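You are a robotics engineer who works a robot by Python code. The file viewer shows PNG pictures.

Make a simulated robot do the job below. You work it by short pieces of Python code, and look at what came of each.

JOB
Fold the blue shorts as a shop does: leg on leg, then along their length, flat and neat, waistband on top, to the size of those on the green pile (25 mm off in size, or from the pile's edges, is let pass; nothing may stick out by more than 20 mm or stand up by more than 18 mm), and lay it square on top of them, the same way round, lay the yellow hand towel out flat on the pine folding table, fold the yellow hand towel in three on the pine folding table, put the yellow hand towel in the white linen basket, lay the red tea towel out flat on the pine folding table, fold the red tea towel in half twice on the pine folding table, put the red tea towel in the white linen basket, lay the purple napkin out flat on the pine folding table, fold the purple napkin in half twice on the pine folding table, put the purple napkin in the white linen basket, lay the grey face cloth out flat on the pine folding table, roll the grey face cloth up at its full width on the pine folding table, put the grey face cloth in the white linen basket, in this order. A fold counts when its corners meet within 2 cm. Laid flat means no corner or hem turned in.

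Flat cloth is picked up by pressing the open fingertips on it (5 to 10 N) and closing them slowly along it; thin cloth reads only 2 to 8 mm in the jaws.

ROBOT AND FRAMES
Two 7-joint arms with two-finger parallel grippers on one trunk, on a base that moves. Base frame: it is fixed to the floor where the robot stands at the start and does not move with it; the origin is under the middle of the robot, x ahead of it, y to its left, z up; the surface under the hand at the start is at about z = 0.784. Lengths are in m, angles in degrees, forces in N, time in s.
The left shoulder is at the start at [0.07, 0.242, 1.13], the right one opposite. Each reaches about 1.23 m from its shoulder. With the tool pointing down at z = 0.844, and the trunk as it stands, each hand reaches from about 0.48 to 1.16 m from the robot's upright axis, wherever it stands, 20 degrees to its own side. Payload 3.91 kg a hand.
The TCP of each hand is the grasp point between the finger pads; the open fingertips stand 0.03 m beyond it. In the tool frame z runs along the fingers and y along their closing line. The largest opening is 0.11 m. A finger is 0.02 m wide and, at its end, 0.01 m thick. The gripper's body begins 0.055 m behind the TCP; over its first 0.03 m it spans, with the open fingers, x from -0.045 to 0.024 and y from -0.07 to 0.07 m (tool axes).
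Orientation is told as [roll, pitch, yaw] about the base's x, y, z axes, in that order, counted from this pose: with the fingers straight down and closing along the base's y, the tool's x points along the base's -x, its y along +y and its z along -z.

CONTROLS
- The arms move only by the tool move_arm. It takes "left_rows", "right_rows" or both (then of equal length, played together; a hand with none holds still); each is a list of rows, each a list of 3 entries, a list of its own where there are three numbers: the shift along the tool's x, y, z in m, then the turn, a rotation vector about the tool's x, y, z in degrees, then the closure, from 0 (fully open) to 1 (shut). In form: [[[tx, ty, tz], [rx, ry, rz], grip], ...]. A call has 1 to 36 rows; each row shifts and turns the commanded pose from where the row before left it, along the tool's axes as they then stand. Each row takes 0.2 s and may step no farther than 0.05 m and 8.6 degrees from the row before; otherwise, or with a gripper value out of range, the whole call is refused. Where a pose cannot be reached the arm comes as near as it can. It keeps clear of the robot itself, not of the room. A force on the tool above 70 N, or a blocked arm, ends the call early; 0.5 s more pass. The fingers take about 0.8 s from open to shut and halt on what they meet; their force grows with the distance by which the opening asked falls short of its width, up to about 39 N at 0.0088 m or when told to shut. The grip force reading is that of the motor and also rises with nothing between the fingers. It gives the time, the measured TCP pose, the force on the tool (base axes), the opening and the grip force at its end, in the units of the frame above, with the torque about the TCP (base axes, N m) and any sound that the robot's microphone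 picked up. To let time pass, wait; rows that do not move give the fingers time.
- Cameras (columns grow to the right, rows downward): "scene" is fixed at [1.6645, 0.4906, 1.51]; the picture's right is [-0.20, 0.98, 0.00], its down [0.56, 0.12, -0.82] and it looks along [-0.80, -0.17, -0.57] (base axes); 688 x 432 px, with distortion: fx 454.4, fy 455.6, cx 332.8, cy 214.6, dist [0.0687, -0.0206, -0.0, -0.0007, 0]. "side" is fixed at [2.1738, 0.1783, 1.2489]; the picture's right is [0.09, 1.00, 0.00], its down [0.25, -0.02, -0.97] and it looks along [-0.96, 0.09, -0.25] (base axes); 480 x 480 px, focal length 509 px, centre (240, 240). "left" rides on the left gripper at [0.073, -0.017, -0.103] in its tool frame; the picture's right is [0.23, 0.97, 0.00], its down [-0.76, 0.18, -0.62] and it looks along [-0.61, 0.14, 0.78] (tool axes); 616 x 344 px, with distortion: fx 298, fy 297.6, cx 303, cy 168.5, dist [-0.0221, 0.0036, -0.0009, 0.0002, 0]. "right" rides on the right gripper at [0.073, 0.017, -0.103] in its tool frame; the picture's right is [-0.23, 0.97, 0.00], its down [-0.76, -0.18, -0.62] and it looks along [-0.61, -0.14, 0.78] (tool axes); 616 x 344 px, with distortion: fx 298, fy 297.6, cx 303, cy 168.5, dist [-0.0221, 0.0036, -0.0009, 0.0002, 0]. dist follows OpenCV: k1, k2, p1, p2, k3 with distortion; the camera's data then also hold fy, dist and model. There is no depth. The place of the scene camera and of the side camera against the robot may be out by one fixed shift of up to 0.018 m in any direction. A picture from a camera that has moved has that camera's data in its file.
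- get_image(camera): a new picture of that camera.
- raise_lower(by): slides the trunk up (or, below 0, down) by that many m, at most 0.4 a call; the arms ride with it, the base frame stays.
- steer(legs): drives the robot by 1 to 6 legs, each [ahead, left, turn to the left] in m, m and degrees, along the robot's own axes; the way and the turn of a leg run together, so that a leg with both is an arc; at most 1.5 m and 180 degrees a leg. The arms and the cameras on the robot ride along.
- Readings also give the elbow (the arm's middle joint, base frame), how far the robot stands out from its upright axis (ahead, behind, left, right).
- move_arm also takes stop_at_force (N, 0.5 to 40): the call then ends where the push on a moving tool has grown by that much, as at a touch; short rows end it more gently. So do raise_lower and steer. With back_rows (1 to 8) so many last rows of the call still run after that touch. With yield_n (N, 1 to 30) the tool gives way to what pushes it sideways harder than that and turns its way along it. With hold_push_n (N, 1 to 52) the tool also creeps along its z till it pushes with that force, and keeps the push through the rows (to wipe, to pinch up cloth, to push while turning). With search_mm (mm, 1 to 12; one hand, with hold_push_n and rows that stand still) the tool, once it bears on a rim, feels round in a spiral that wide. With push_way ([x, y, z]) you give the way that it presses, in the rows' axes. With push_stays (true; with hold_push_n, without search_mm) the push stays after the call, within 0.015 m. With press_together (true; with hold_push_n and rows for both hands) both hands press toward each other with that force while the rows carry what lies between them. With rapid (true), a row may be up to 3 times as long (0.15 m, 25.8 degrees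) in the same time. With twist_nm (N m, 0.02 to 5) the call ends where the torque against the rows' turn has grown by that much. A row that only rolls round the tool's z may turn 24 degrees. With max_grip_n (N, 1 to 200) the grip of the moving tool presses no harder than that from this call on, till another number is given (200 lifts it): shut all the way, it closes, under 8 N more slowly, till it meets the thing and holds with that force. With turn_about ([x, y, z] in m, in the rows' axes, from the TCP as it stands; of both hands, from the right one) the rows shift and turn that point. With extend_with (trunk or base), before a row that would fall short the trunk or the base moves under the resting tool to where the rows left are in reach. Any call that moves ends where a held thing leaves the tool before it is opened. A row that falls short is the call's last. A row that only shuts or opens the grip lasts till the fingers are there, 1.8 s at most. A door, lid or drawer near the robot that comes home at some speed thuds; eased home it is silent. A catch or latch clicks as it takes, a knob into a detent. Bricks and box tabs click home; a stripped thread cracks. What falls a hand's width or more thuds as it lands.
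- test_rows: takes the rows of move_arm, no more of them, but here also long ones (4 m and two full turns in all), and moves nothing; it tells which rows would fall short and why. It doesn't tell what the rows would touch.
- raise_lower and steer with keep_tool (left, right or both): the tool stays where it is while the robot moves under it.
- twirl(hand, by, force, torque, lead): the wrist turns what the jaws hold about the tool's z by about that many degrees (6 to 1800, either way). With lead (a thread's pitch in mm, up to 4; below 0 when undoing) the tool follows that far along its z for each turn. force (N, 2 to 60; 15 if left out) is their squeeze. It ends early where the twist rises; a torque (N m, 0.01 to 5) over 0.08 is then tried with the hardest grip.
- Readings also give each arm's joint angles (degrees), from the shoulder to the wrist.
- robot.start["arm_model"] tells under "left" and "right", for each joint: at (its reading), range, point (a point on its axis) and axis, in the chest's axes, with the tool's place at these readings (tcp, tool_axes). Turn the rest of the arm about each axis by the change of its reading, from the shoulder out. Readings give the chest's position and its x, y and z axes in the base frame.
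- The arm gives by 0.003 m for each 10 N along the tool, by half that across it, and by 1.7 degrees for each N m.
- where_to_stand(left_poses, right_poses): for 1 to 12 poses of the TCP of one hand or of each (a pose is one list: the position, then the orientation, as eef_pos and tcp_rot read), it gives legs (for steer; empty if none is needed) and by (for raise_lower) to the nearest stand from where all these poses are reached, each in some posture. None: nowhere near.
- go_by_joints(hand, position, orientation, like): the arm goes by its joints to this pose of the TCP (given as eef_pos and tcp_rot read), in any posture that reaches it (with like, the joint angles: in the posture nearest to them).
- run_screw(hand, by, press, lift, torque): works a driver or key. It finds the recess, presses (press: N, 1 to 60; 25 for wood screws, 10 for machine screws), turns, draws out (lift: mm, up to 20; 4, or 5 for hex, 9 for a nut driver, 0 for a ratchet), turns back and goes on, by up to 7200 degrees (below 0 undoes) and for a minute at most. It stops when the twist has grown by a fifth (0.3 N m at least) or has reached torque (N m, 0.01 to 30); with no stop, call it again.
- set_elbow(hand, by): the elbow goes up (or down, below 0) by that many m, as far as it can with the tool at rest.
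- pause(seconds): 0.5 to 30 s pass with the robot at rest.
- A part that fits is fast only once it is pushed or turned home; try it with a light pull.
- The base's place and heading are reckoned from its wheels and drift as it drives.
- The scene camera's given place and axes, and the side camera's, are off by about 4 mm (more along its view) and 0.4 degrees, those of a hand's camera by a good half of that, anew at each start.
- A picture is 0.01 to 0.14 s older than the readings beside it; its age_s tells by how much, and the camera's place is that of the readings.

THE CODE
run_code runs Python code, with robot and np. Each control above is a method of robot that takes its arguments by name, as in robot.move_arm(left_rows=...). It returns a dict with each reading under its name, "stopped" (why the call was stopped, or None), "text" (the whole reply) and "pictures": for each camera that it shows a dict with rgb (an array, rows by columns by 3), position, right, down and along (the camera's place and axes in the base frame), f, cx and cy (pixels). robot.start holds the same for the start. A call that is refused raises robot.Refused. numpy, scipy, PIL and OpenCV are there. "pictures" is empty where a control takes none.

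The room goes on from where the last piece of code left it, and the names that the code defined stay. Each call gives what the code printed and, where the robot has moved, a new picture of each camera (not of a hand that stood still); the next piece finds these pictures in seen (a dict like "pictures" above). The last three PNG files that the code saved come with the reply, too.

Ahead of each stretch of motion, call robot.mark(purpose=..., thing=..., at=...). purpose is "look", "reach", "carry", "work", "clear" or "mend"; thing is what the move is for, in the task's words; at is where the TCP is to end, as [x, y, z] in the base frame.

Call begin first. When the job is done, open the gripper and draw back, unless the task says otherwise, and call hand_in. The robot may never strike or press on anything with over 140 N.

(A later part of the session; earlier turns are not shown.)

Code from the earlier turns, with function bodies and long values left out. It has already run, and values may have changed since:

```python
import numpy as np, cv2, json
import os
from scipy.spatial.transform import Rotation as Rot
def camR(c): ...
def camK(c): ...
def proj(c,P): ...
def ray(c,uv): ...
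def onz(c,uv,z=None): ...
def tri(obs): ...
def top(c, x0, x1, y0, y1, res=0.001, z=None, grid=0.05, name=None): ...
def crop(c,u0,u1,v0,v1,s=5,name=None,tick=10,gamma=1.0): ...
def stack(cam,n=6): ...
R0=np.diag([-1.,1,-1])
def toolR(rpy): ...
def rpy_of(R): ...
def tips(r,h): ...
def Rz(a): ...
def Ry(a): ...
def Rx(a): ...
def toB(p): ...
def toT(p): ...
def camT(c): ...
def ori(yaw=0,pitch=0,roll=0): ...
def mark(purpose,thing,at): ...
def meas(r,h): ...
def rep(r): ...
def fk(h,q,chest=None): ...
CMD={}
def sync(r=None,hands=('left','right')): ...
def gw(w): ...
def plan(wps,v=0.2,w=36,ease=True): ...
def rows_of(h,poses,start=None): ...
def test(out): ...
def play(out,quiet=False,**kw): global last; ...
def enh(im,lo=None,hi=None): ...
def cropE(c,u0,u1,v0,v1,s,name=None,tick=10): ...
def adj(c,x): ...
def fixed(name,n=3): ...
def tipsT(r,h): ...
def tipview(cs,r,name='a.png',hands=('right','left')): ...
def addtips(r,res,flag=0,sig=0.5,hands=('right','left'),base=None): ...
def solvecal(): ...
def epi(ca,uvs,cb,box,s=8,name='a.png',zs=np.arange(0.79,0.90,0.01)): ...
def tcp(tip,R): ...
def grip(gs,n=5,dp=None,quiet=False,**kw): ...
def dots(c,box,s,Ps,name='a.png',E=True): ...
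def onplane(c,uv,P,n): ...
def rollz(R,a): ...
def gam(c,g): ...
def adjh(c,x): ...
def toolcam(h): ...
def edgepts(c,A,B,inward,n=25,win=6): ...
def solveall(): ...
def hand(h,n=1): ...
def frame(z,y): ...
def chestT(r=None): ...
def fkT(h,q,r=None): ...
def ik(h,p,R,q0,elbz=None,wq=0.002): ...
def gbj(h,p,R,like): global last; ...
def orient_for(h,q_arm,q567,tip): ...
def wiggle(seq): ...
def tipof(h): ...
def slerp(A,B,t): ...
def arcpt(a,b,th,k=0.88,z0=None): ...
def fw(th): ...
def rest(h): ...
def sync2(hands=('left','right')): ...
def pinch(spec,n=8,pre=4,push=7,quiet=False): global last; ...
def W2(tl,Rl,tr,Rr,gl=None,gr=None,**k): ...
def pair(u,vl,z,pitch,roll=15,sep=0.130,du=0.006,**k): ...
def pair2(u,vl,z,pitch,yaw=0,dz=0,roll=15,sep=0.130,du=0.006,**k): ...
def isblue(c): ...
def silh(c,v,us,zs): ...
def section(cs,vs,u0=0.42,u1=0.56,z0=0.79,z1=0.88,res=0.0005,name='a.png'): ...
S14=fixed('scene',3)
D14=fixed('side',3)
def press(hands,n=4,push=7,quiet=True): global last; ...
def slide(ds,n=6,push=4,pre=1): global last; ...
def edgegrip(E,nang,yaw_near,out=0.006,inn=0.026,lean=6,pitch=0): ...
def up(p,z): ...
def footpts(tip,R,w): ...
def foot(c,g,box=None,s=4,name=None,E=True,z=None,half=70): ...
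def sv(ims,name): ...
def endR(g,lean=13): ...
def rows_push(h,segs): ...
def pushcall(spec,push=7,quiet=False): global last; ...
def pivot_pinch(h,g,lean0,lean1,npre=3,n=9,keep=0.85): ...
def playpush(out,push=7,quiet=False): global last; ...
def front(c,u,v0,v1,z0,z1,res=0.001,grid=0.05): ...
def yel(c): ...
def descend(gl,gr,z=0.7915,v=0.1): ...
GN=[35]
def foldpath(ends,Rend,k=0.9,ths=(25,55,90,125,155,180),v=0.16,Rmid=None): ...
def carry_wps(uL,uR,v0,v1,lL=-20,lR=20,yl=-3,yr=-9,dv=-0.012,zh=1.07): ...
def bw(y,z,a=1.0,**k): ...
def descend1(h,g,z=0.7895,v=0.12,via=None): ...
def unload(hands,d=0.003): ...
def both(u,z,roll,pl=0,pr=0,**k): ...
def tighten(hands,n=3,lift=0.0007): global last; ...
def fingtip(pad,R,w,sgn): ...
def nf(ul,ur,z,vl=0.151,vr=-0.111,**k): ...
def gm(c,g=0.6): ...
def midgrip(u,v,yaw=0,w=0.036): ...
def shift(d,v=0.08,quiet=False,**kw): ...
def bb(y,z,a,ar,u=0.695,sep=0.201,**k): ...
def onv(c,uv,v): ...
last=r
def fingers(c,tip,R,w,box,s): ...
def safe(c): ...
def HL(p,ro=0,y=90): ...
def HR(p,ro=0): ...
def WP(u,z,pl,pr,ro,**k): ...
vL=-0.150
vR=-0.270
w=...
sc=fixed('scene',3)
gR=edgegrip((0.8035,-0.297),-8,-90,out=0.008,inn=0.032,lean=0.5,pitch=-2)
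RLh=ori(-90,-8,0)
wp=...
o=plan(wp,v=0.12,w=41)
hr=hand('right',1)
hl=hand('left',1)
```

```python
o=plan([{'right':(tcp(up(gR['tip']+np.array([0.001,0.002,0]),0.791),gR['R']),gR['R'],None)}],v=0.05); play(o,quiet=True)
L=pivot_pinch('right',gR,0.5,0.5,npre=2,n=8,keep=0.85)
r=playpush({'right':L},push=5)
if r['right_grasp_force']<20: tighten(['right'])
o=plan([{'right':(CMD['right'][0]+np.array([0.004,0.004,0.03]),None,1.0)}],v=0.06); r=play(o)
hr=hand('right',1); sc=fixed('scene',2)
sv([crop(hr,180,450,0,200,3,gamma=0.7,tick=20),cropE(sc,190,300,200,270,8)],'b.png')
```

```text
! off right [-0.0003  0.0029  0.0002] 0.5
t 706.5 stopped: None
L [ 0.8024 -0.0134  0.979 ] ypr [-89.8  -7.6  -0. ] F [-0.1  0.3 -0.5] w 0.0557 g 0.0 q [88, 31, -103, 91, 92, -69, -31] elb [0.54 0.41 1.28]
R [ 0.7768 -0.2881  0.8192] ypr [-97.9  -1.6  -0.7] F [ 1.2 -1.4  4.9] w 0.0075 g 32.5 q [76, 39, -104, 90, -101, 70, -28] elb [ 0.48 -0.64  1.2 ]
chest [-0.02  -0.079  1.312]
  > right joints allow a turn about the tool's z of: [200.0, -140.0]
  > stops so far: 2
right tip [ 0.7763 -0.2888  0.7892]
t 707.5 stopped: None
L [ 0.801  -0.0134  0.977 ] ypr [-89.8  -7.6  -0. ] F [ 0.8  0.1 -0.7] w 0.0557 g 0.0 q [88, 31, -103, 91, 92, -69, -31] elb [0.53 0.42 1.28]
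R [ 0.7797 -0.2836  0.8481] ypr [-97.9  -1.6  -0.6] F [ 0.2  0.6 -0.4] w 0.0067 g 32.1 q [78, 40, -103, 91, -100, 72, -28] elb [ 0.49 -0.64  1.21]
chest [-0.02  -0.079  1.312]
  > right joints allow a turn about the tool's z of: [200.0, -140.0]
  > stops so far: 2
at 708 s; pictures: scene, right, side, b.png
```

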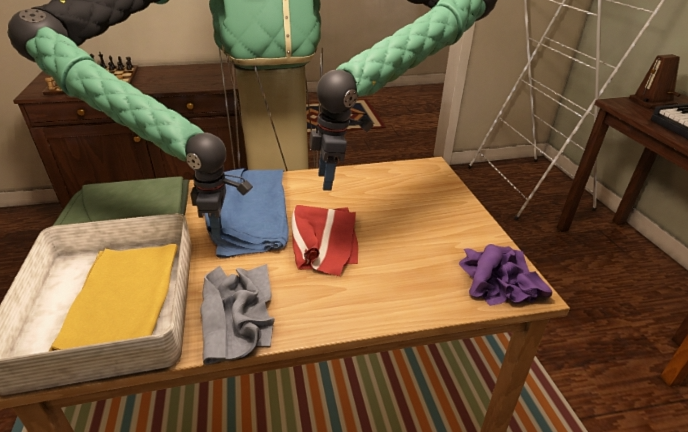

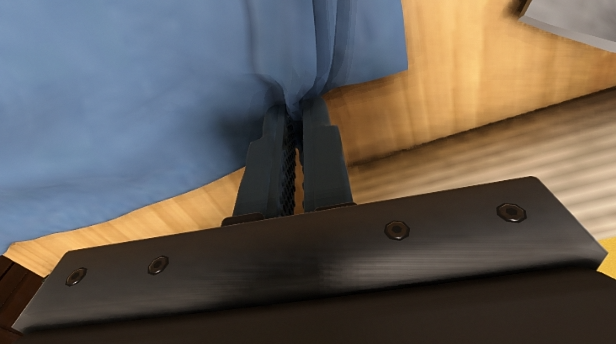

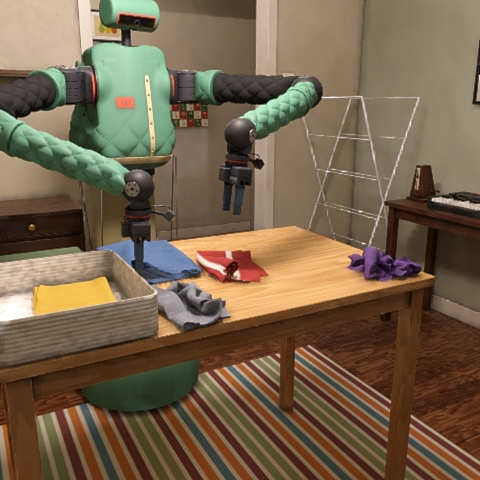

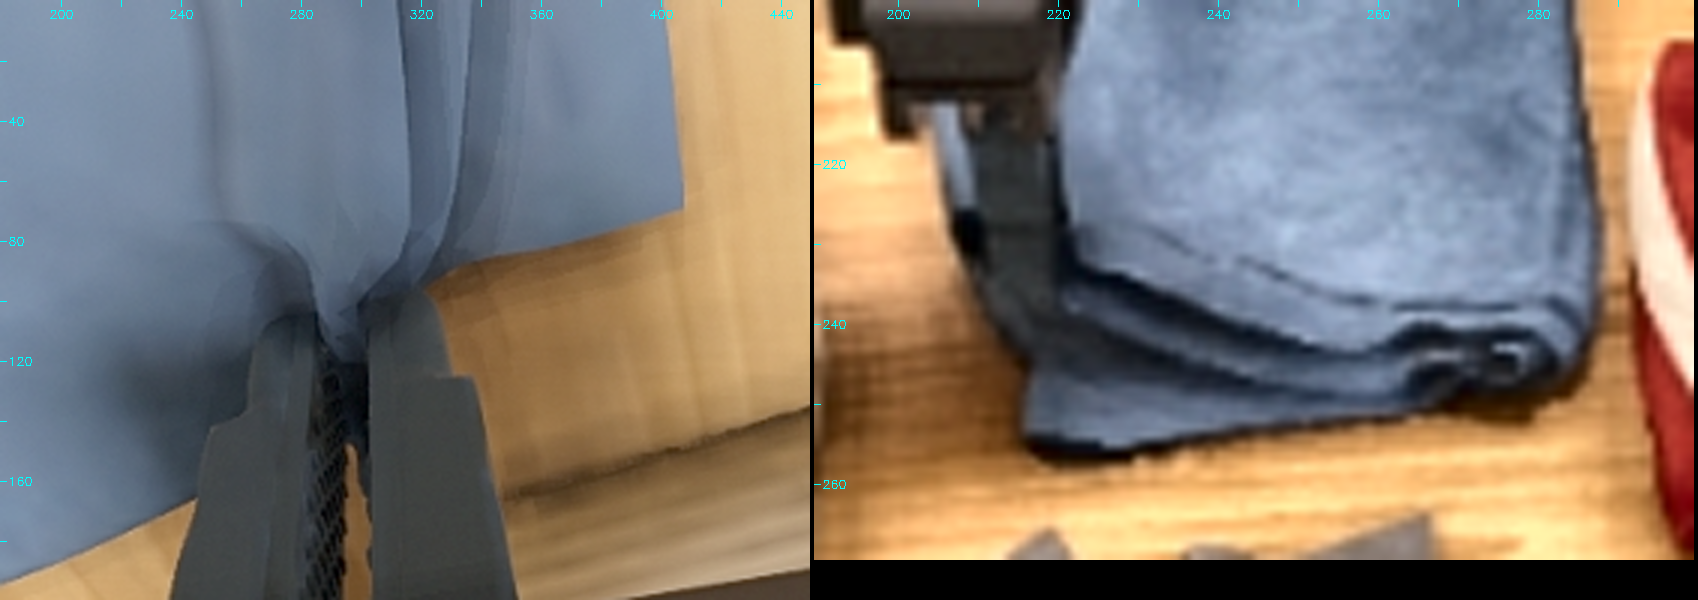

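```python
Rm_=ori(-86,0,0); Rt=ori(-78,0,0)
wp=[{'right':(tcp([0.805,-0.255,0.875],Rm_),Rm_,1.0)},{'right':(tcp([0.828,-0.235,0.905],Rm_),Rm_,1.0)},{'right':(tcp([0.826,-0.268,0.86],Rt),Rt,1.0)},{'right':(tcp([0.820,-0.275,0.812],Rt),Rt,1.0)}]
o=plan(wp,v=0.1); print(test(o))
mark('mend','blue shorts',tcp([0.820,-0.275,0.812],Rt))
r=play(o)
hr=hand('right',1); hl=hand('left',1); sc=fixed('scene',3)
sv([crop(hr,180,450,0,200,3,gamma=0.7,tick=20),cropE(sc,190,300,200,270,8)],'b.png')
sv([enh(top(hr,0.70,0.90,-0.35,-0.17,0.0003,z=0.788,grid=0.02)),enh(top(hl,0.70,0.90,-0.32,-0.08,0.0003,z=0.792,grid=0.02))],'a.png')
```

```text
every row is in reach
t 710.5 stopped: None
L [ 0.8009 -0.0135  0.977 ] ypr [-89.8  -7.6  -0. ] F [-0.7 -0.2  0.1] w 0.0557 g 0.1 q [88, 31, -103, 91, 92, -70, -31] elb [0.53 0.42 1.28]
R [ 0.818  -0.2747  0.8409] ypr [-77.8  -0.4   0.2] F [-0.3 -1.2  0.9] w 0.0069 g 32.5 q [78, 37, -102, 85, -99, 70, -51] elb [ 0.5  -0.61  1.2 ]
chest [-0.02  -0.078  1.312]
  > right joints allow a turn about the tool's z of: [220.0, -120.0]
  > stops so far: 2
at 711 s; pictures: scene, right, side, b.png, a.png
```

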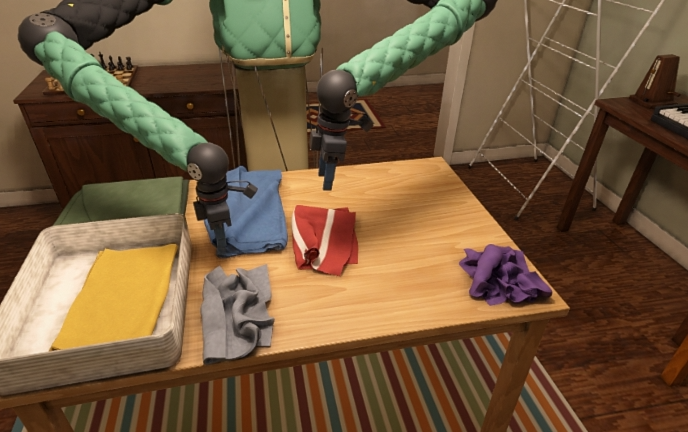

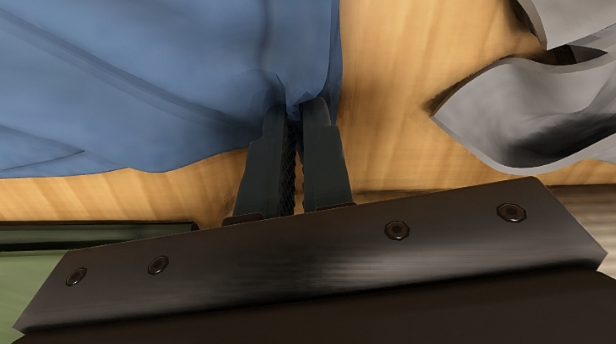

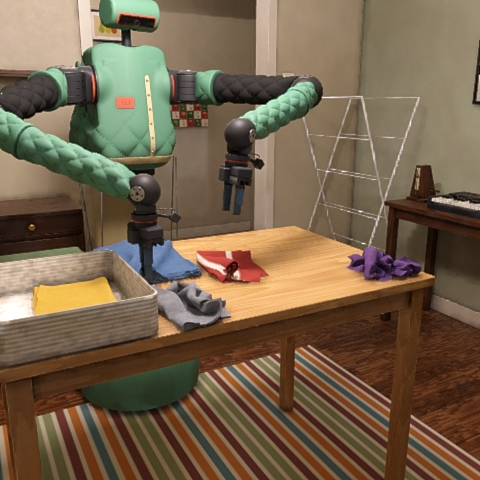

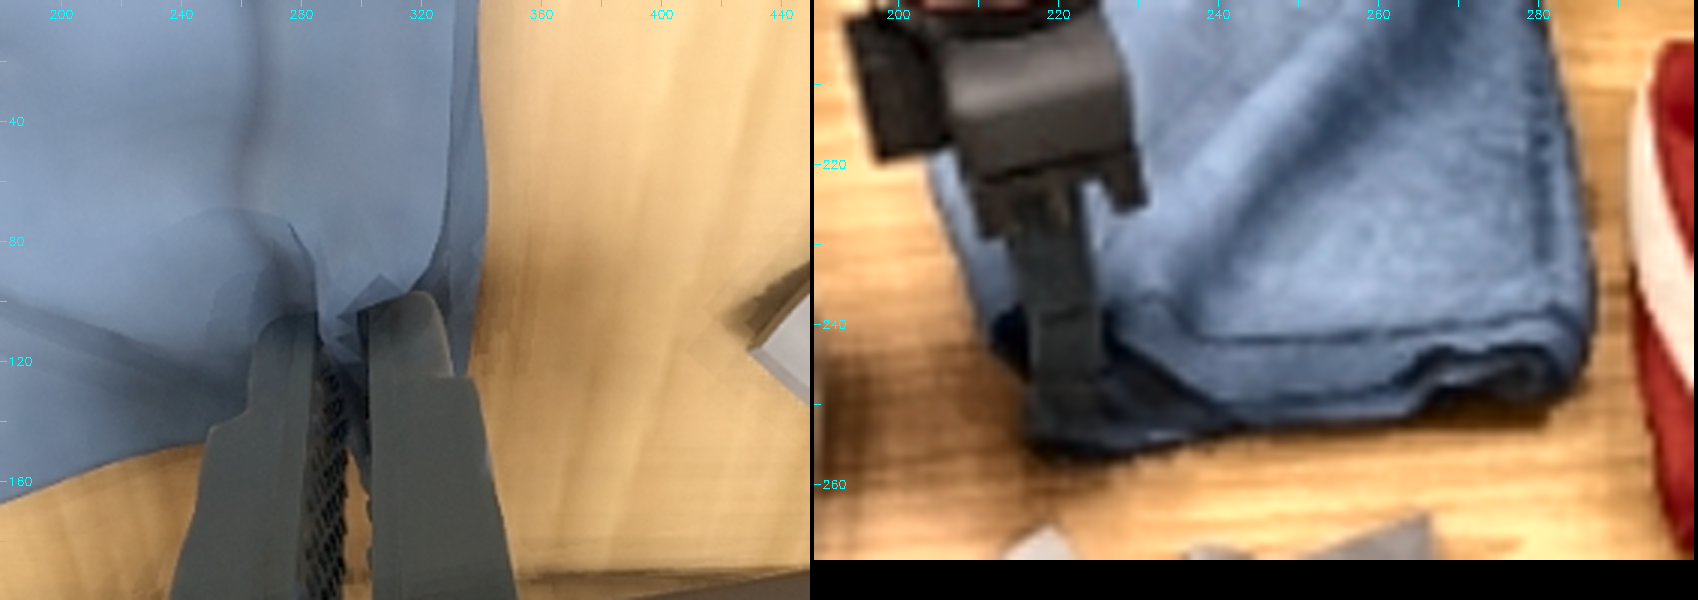

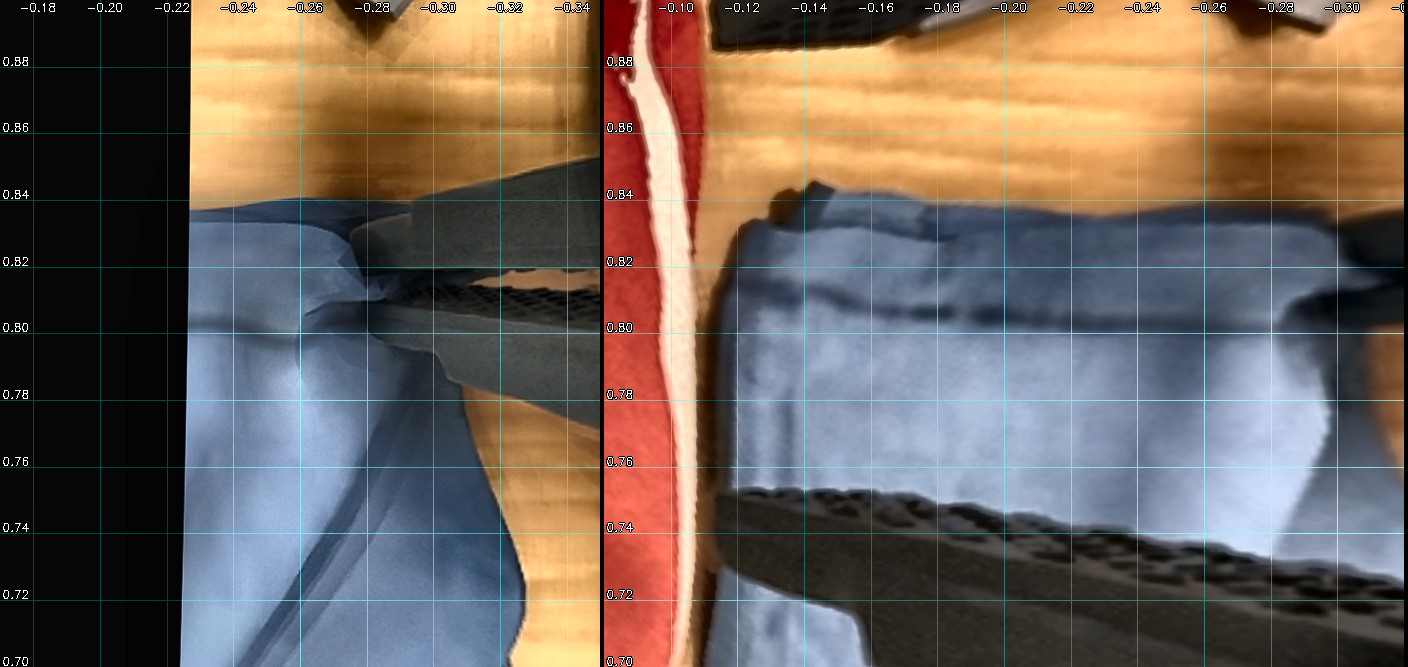

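```python
Rt=ori(-84,0,0); n_=Rt[:,1]; t0=np.array([0.8235,-0.276,0.7925]); inner=t0-n_*0.0035
gL=edgegrip((0.836,-0.135),0,-90,out=0.012,inn=0.036,lean=7,pitch=-7)
wp=[{'right':(tcp(t0,Rt),Rt,1.0),'left':(tcp([0.81,-0.06,0.92],RLh),RLh,gw(0.05))}]
wp+=[{'right':(tcp(inner+n_*w_/2,Rt),Rt,gw(w_)),'left':(tcp([0.815,v_,z_],RLh),RLh,gw(0.05)),'n':n__} for w_,v_,z_,n__ in((0.012,-0.07,0.905,1),(0.05,-0.10,0.87,4))]
o=plan(wp,v=0.08); print(test(o))
r=play(o)
hr=hand('right',1); hl=hand('left',1); sc=fixed('scene',3)
sv([crop(hr,180,450,0,200,3,gamma=0.7,tick=20),cropE(sc,190,300,200,270,8)],'b.png')
sv([enh(top(hr,0.74,0.90,-0.35,-0.22,0.0002,z=0.790,grid=0.02)),enh(top(hl,0.74,0.90,-0.24,-0.08,0.0002,z=0.795,grid=0.02))],'a.png')
```

```text
every row is in reach
t 713.0 stopped: None
L [ 0.8178 -0.094   0.8971] ypr [-89.8  -7.8  -0.1] F [0.  0.6 0.5] w 0.0499 g 0.1 q [83, 22, -104, 82, 90, -65, -30] elb [0.56 0.33 1.24]
R [ 0.8435 -0.2736  0.8213] ypr [-84.   -0.3   0. ] F [-1.1  0.1  1.9] w 0.0499 g 0.7 q [76, 34, -102, 79, -98, 69, -48] elb [ 0.51 -0.59  1.19]
chest [-0.019 -0.078  1.314]
  > left joints allow a turn about the tool's z of: [140.0, -200.0]
  > right joints allow a turn about the tool's z of: [220.0, -120.0]
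  > stops so far: 2
  ! off left [ 0.0028  0.0018 -0.0026] 0.3
at 713 s; pictures: scene, right, left, side, b.png, a.png
```

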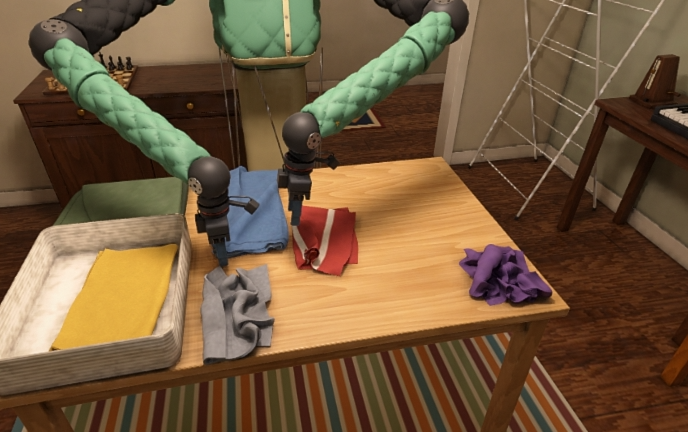

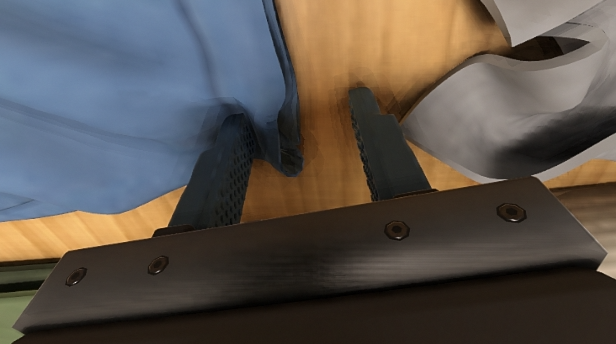

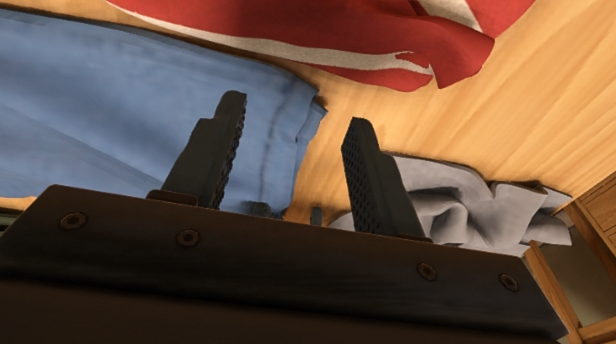

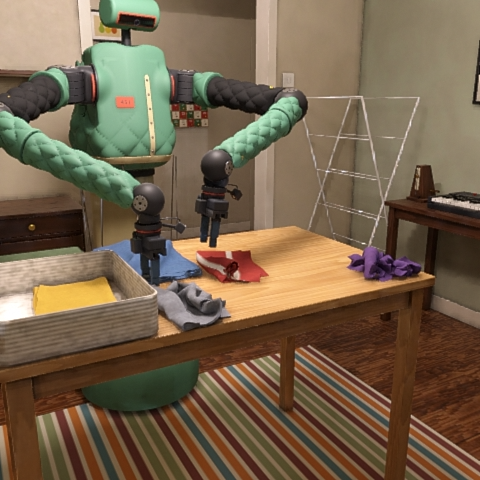

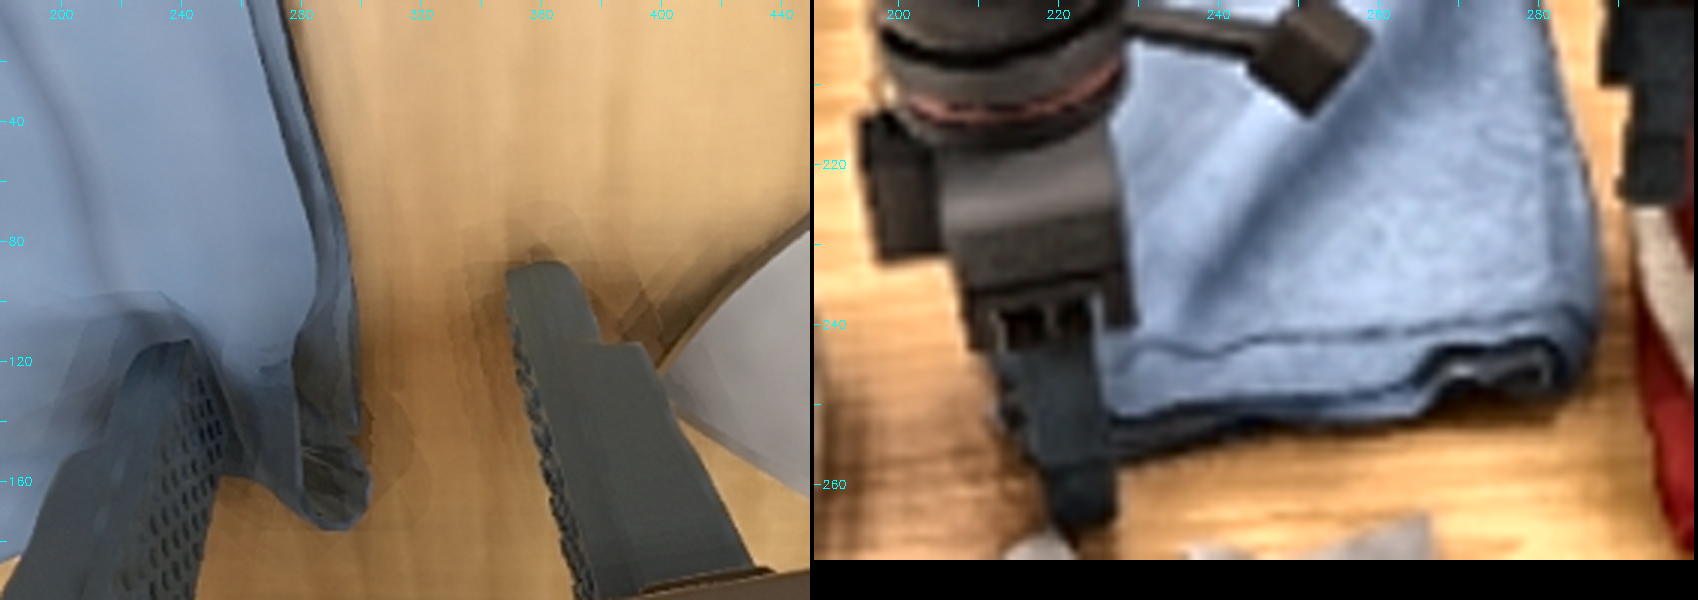

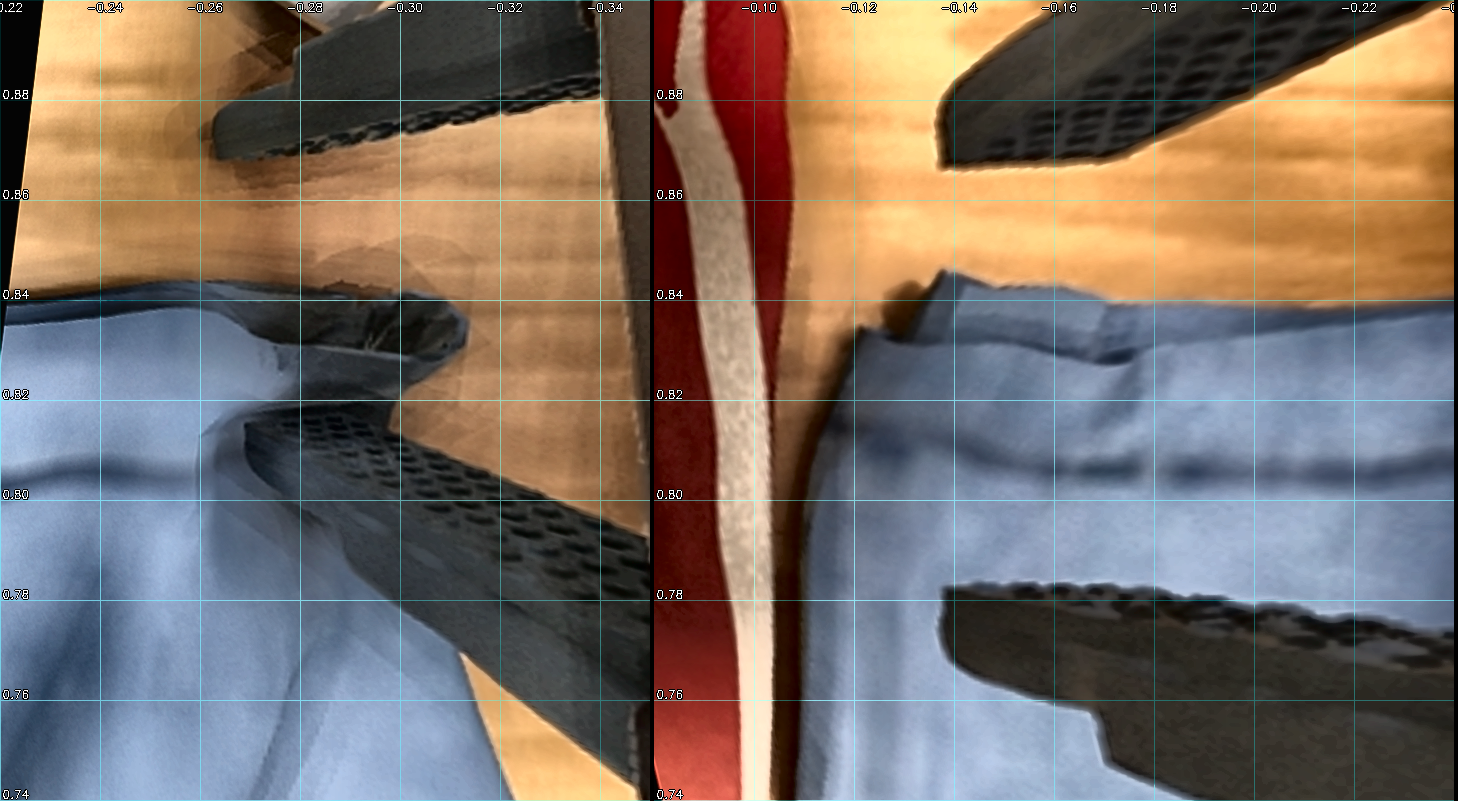

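```python
gL=edgegrip((0.839,-0.134),0,-90,out=0.012,inn=0.038,lean=7,pitch=-5)
gR=edgegrip((0.843,-0.275),3,-90,out=0.012,inn=0.037,lean=7,pitch=2)
wp=[W2(up(gL['tip'],0.825),gL['R'],up(gR['tip']+[0.008,0,0],0.806),gR['R'],gw(gL['w']),gw(gR['w'])),
    W2(up(gL['tip'],0.805),gL['R'],up(gR['tip'],0.803),gR['R'],gw(gL['w']),gw(gR['w']),v=0.05),
    W2(up(gL['tip'],0.7915),gL['R'],up(gR['tip'],0.7905),gR['R'],v=0.04)]
o=plan(wp,v=0.1); print(test(o))
mark('mend','blue shorts',tcp(up(gL['tip'],0.79),gL['R']))
r=play(o)
r=playpush({'left':pivot_pinch('left',gL,7,12),'right':pivot_pinch('right',gR,7,12)},push=7)
hr=hand('right',1); hl=hand('left',1); sc=fixed('scene',2)
sv([crop(hl,180,450,0,200,3,gamma=0.7,tick=20),crop(hr,180,450,0,200,3,gamma=0.7,tick=20)],'b.png')
```

```text
every row is in reach
t 715.1 stopped: None
L [ 0.8322 -0.1292  0.8192] ypr [-89.8  -4.8  -7.1] F [-0.1  1.   0.3] w 0.0499 g 0.2 q [78, 13, -105, 68, 94, -69, -37] elb [0.58 0.26 1.18]
R [ 0.8317 -0.276   0.8203] ypr [-87.    1.9  -6.8] F [-0.7  0.7  0.2] w 0.0499 g 0.2 q [76, 34, -101, 77, -92, 73, -49] elb [ 0.51 -0.59  1.18]
chest [-0.019 -0.078  1.309]
  > left joints allow a turn about the tool's z of: [130.0, -210.0]
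  > right joints allow a turn about the tool's z of: [220.0, -120.0]
  > stops so far: 2
  ! off left [ 0.0026  0.0022 -0.002 ] 0.3
  ! off right [-0.0025  0.0005  0.    ] 0.2
t 718.5 stopped: None
L [ 0.8118 -0.1294  0.8175] ypr [-89.8  -5.1 -11.8] F [ 1.6 -0.9  5.8] w 0.0062 g 7.8 q [77, 14, -104, 68, 97, -72, -38] elb [0.57 0.26 1.18]
R [ 0.8143 -0.2767  0.8192] ypr [-86.8   1.7 -12.1] F [1.5 0.4 5.8] w 0.0079 g 31.4 q [75, 34, -101, 77, -88, 77, -50] elb [ 0.51 -0.59  1.18]
chest [-0.021 -0.078  1.309]
  > left joints allow a turn about the tool's z of: [130.0, -210.0]
  > right joints allow a turn about the tool's z of: [220.0, -120.0]
  > stops so far: 2
left tip [ 0.8057 -0.1321  0.7883]
right tip [ 0.808  -0.2762  0.7899]
at 718 s; pictures: scene, right, left, side, b.png
```

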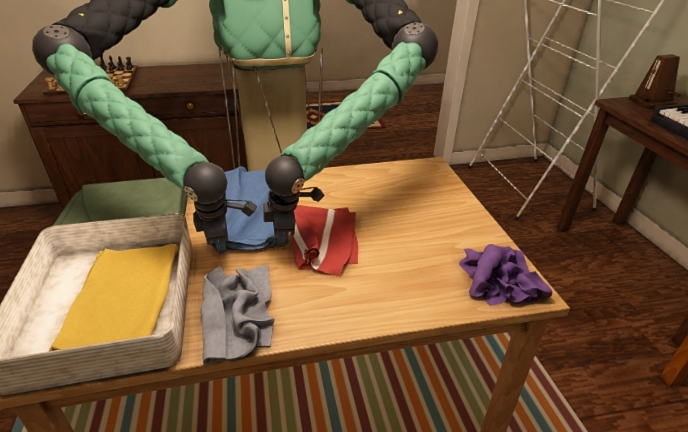

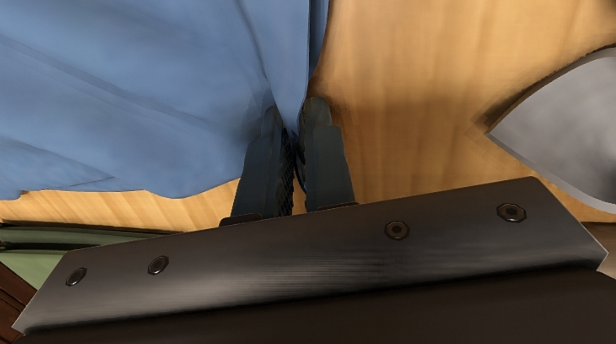

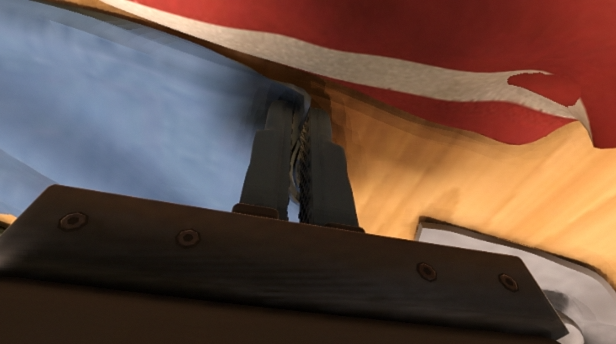

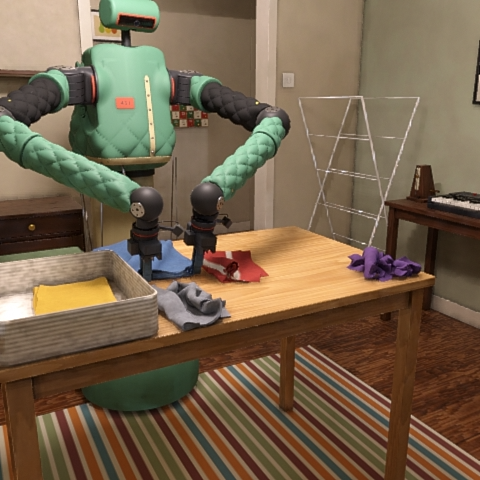

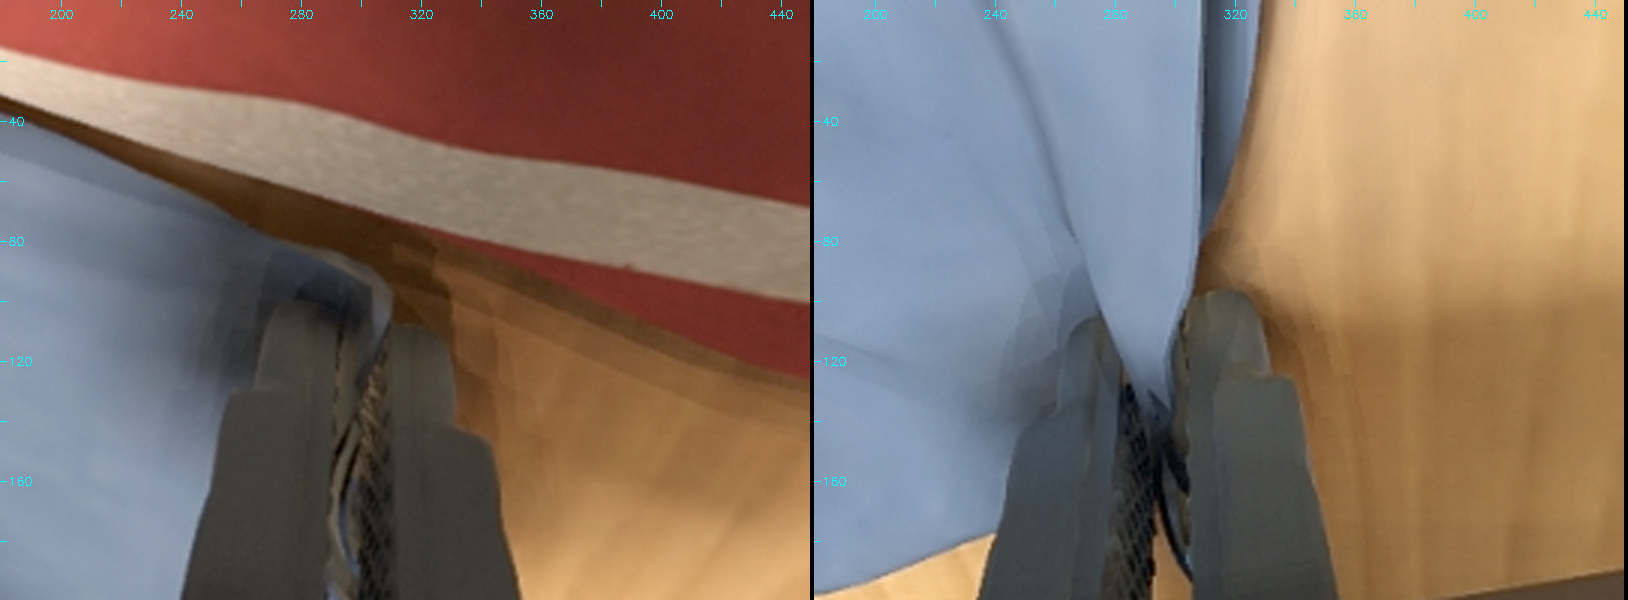

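```python
tighten(['left','right'])
RL=ori(-90,-5,-8); RR=ori(-90,3,-8)
o=plan([W2([0.785,-0.131,0.90],RL,[0.785,-0.277,0.90],RR,1.0,1.0)],v=0.1)
mark('mend','blue shorts',tcp([0.785,-0.277,0.90],RR))
r=play(o)
hr=hand('right',1); hl=hand('left',1); sc=fixed('scene',2); sd=fixed('side',2)
sv([cropE(sc,180,310,140,260,6),cropE(sd,110,220,180,290,6)],'a.png')
```

```text
[('left', 0.006, 6.8), ('right', 0.0078, 30.3)]
t 721.2 stopped: None
L [ 0.79   -0.1284  0.9284] ypr [-90.   -4.7  -8.3] F [ 0.4 -0.4 -0.5] w 0.0052 g 4.6 q [84, 18, -102, 81, 96, -75, -29] elb [0.57 0.3  1.24]
R [ 0.7907 -0.2805  0.9272] ypr [-90.1   2.9  -7.8] F [ 0.1  1.6 -1.2] w 0.0073 g 28.7 q [81, 40, -98, 90, -89, 79, -41] elb [ 0.49 -0.64  1.24]
chest [-0.019 -0.079  1.31 ]
  > left joints allow a turn about the tool's z of: [140.0, -200.0]
  > right joints allow a turn about the tool's z of: [210.0, -130.0]
  > stops so far: 2
  ! off right [ 0.0015 -0.0019 -0.0025] 0.2
at 722 s; pictures: scene, right, left, side, a.png
```

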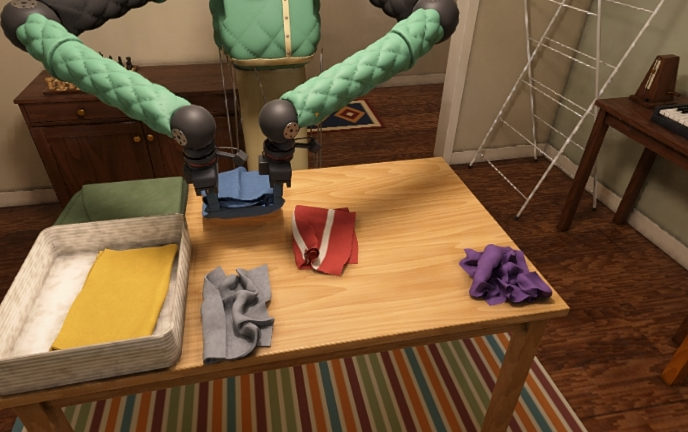

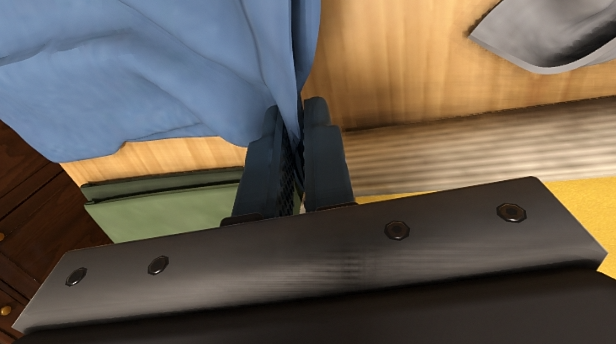

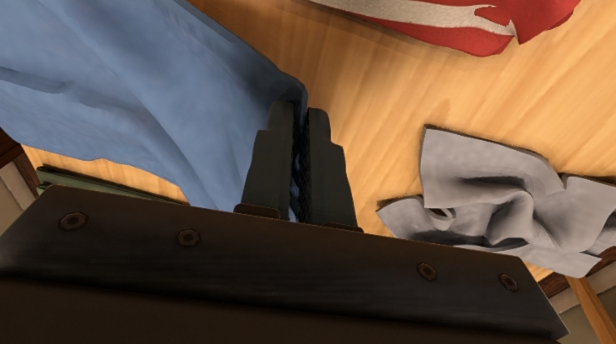

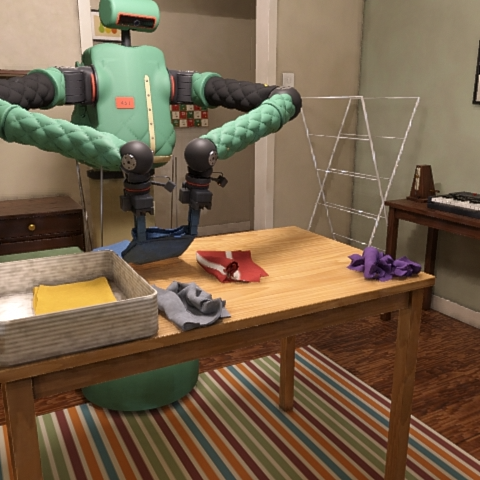

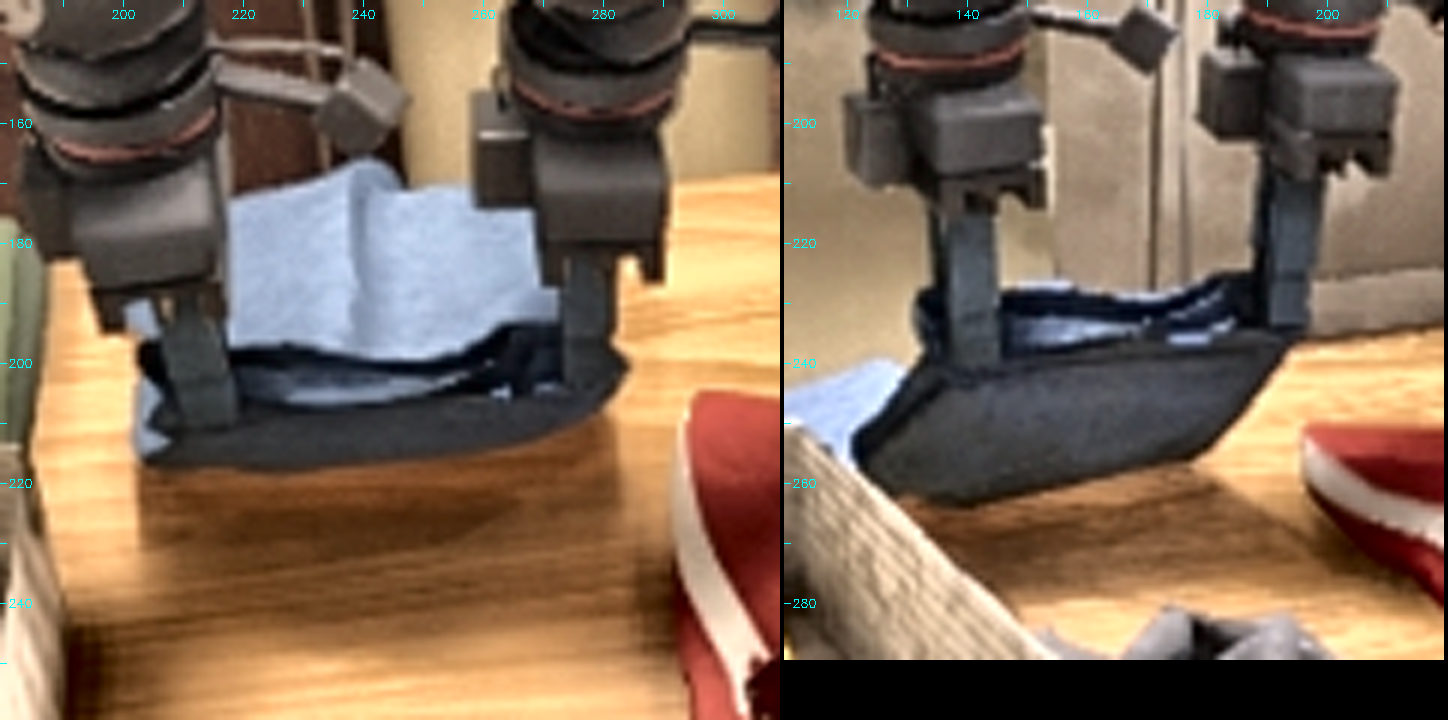

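```python
print(GN); tighten(['left'],n=4,lift=0)
print(last['text'][-400:])
hr=hand('right',2); hl=hand('left',2)
sv([crop(hl,230,370,60,230,5,gamma=0.45,tick=20),crop(hr,230,370,0,230,4,gamma=0.55,tick=20)],'b.png')
```

```text
[37]
[('left', 0.0041, 35.4)]
.9, 79.2, -41.1]
right_elbow: [0.6891, -0.4108, 1.2357]
left joints allow a turn about the tool's z of: [140.0, -200.0]
trunk travel left (down, up): [-0.755, 0.185]
robot x, y, heading: [0.0153, -0.0782, 22.0]
stands out: [0.898, 0.271, 0.466, 0.655]
chest position: [0.0117, -0.0807, 1.3098]
chest axes: [[0.9275, 0.3738, 0.0033], [-0.3738, 0.9275, 0.0012], [-0.0026, -0.0023, 1.0]]
stops so far: 2
at 722 s; pictures: scene, side, b.png
```

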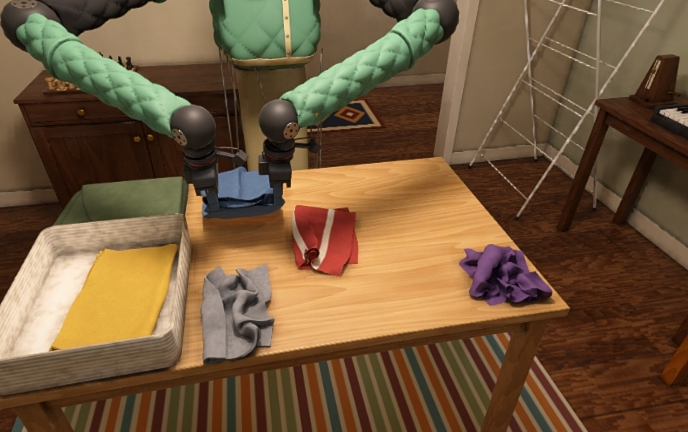

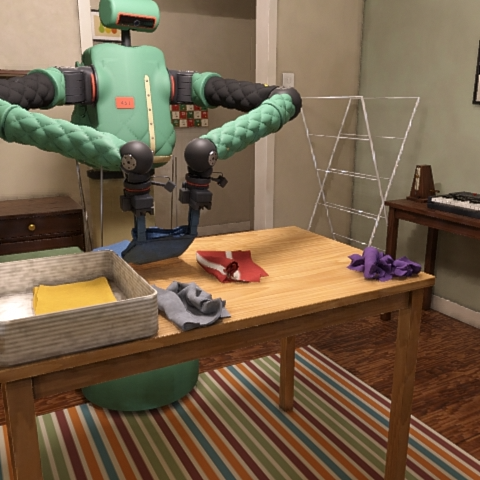

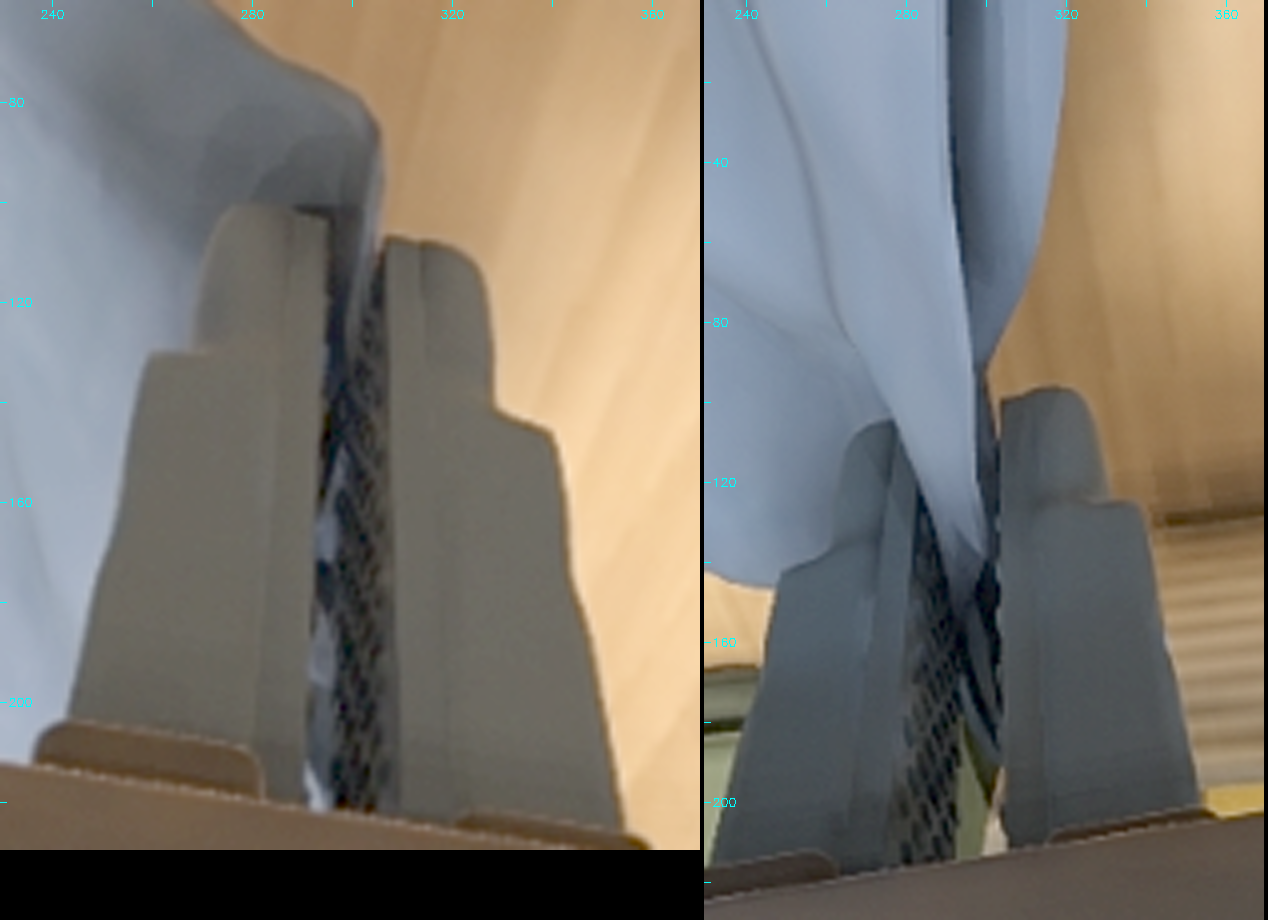

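```python
for k in ('tl0','tr0','tl1','tr1','tl','tr'): print(k,globals()[k])
for k in ('wUp','wDn'):
    print(k)
    for w_ in globals()[k]:
        print('  ',[(h,(np.array(w_[h][0])+0.03*w_[h][1][:,2]).round(3).tolist(),Rot.from_matrix(w_[h][1]@R0.T).as_euler('ZYX',degrees=True).round(0).tolist()) for h in('left','right') if h in w_])
sv([cropE(S14,20,230,0,240,4),cropE(D14,0,150,20,280,4)],'a.png')
print(sorted(os.listdir('pics'))[:5],len(os.listdir('pics')))
```

```text
tl0 [ 0.8490076 -0.0793286  0.7887224]
tr0 [ 0.85702257 -0.20748811  0.79036332]
tl1 [ 0.846 -0.2    0.803]
tr1 [ 0.472 -0.326  0.803]
tl [ 0.6959134  -0.07626115  0.80273407]
tr [ 0.89619916 -0.07674878  0.80476776]
wUp
   [('left', [0.79, -0.082, 1.08], [0.0, -25.0, -15.0]), ('right', [0.796, -0.212, 1.08], [-0.0, -25.0, 15.0])]
   [('left', [0.7, -0.13, 1.27], [0.0, -40.0, -15.0]), ('right', [0.706, -0.26, 1.27], [0.0, -40.0, 15.0])]
   [('left', [0.68, -0.26, 1.335], [0.0, -45.0, -15.0]), ('right', [0.686, -0.39, 1.335], [0.0, -45.0, 15.0])]
   [('left', [0.68, -0.402, 1.335], [0.0, -45.0, -15.0]), ('right', [0.686, -0.532, 1.335], [0.0, -45.0, 15.0])]
wDn
   [('left', [0.66, -0.402, 1.27], [0.0, -45.0, -15.0]), ('right', [0.666, -0.532, 1.27], [0.0, -45.0, 15.0])]
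   [('left', [0.47, -0.405, 1.1], [0.0, -40.0, -15.0]), ('right', [0.476, -0.535, 1.1], [0.0, -40.0, 15.0])]
   [('left', [0.6, -0.403, 1.0], [0.0, -25.0, -15.0]), ('right', [0.606, -0.533, 1.0], [-0.0, -25.0, 15.0])]
   [('left', [0.706, -0.402, 0.83], [-0.0, -10.0, -15.0]), ('right', [0.712, -0.532, 0.83], [0.0, -10.0, 15.0])]
['000_left.json', '000_left.png', '000_right.json', '000_right.png', '000_scene.json'] 3422
at 722 s; pictures: a.png
```

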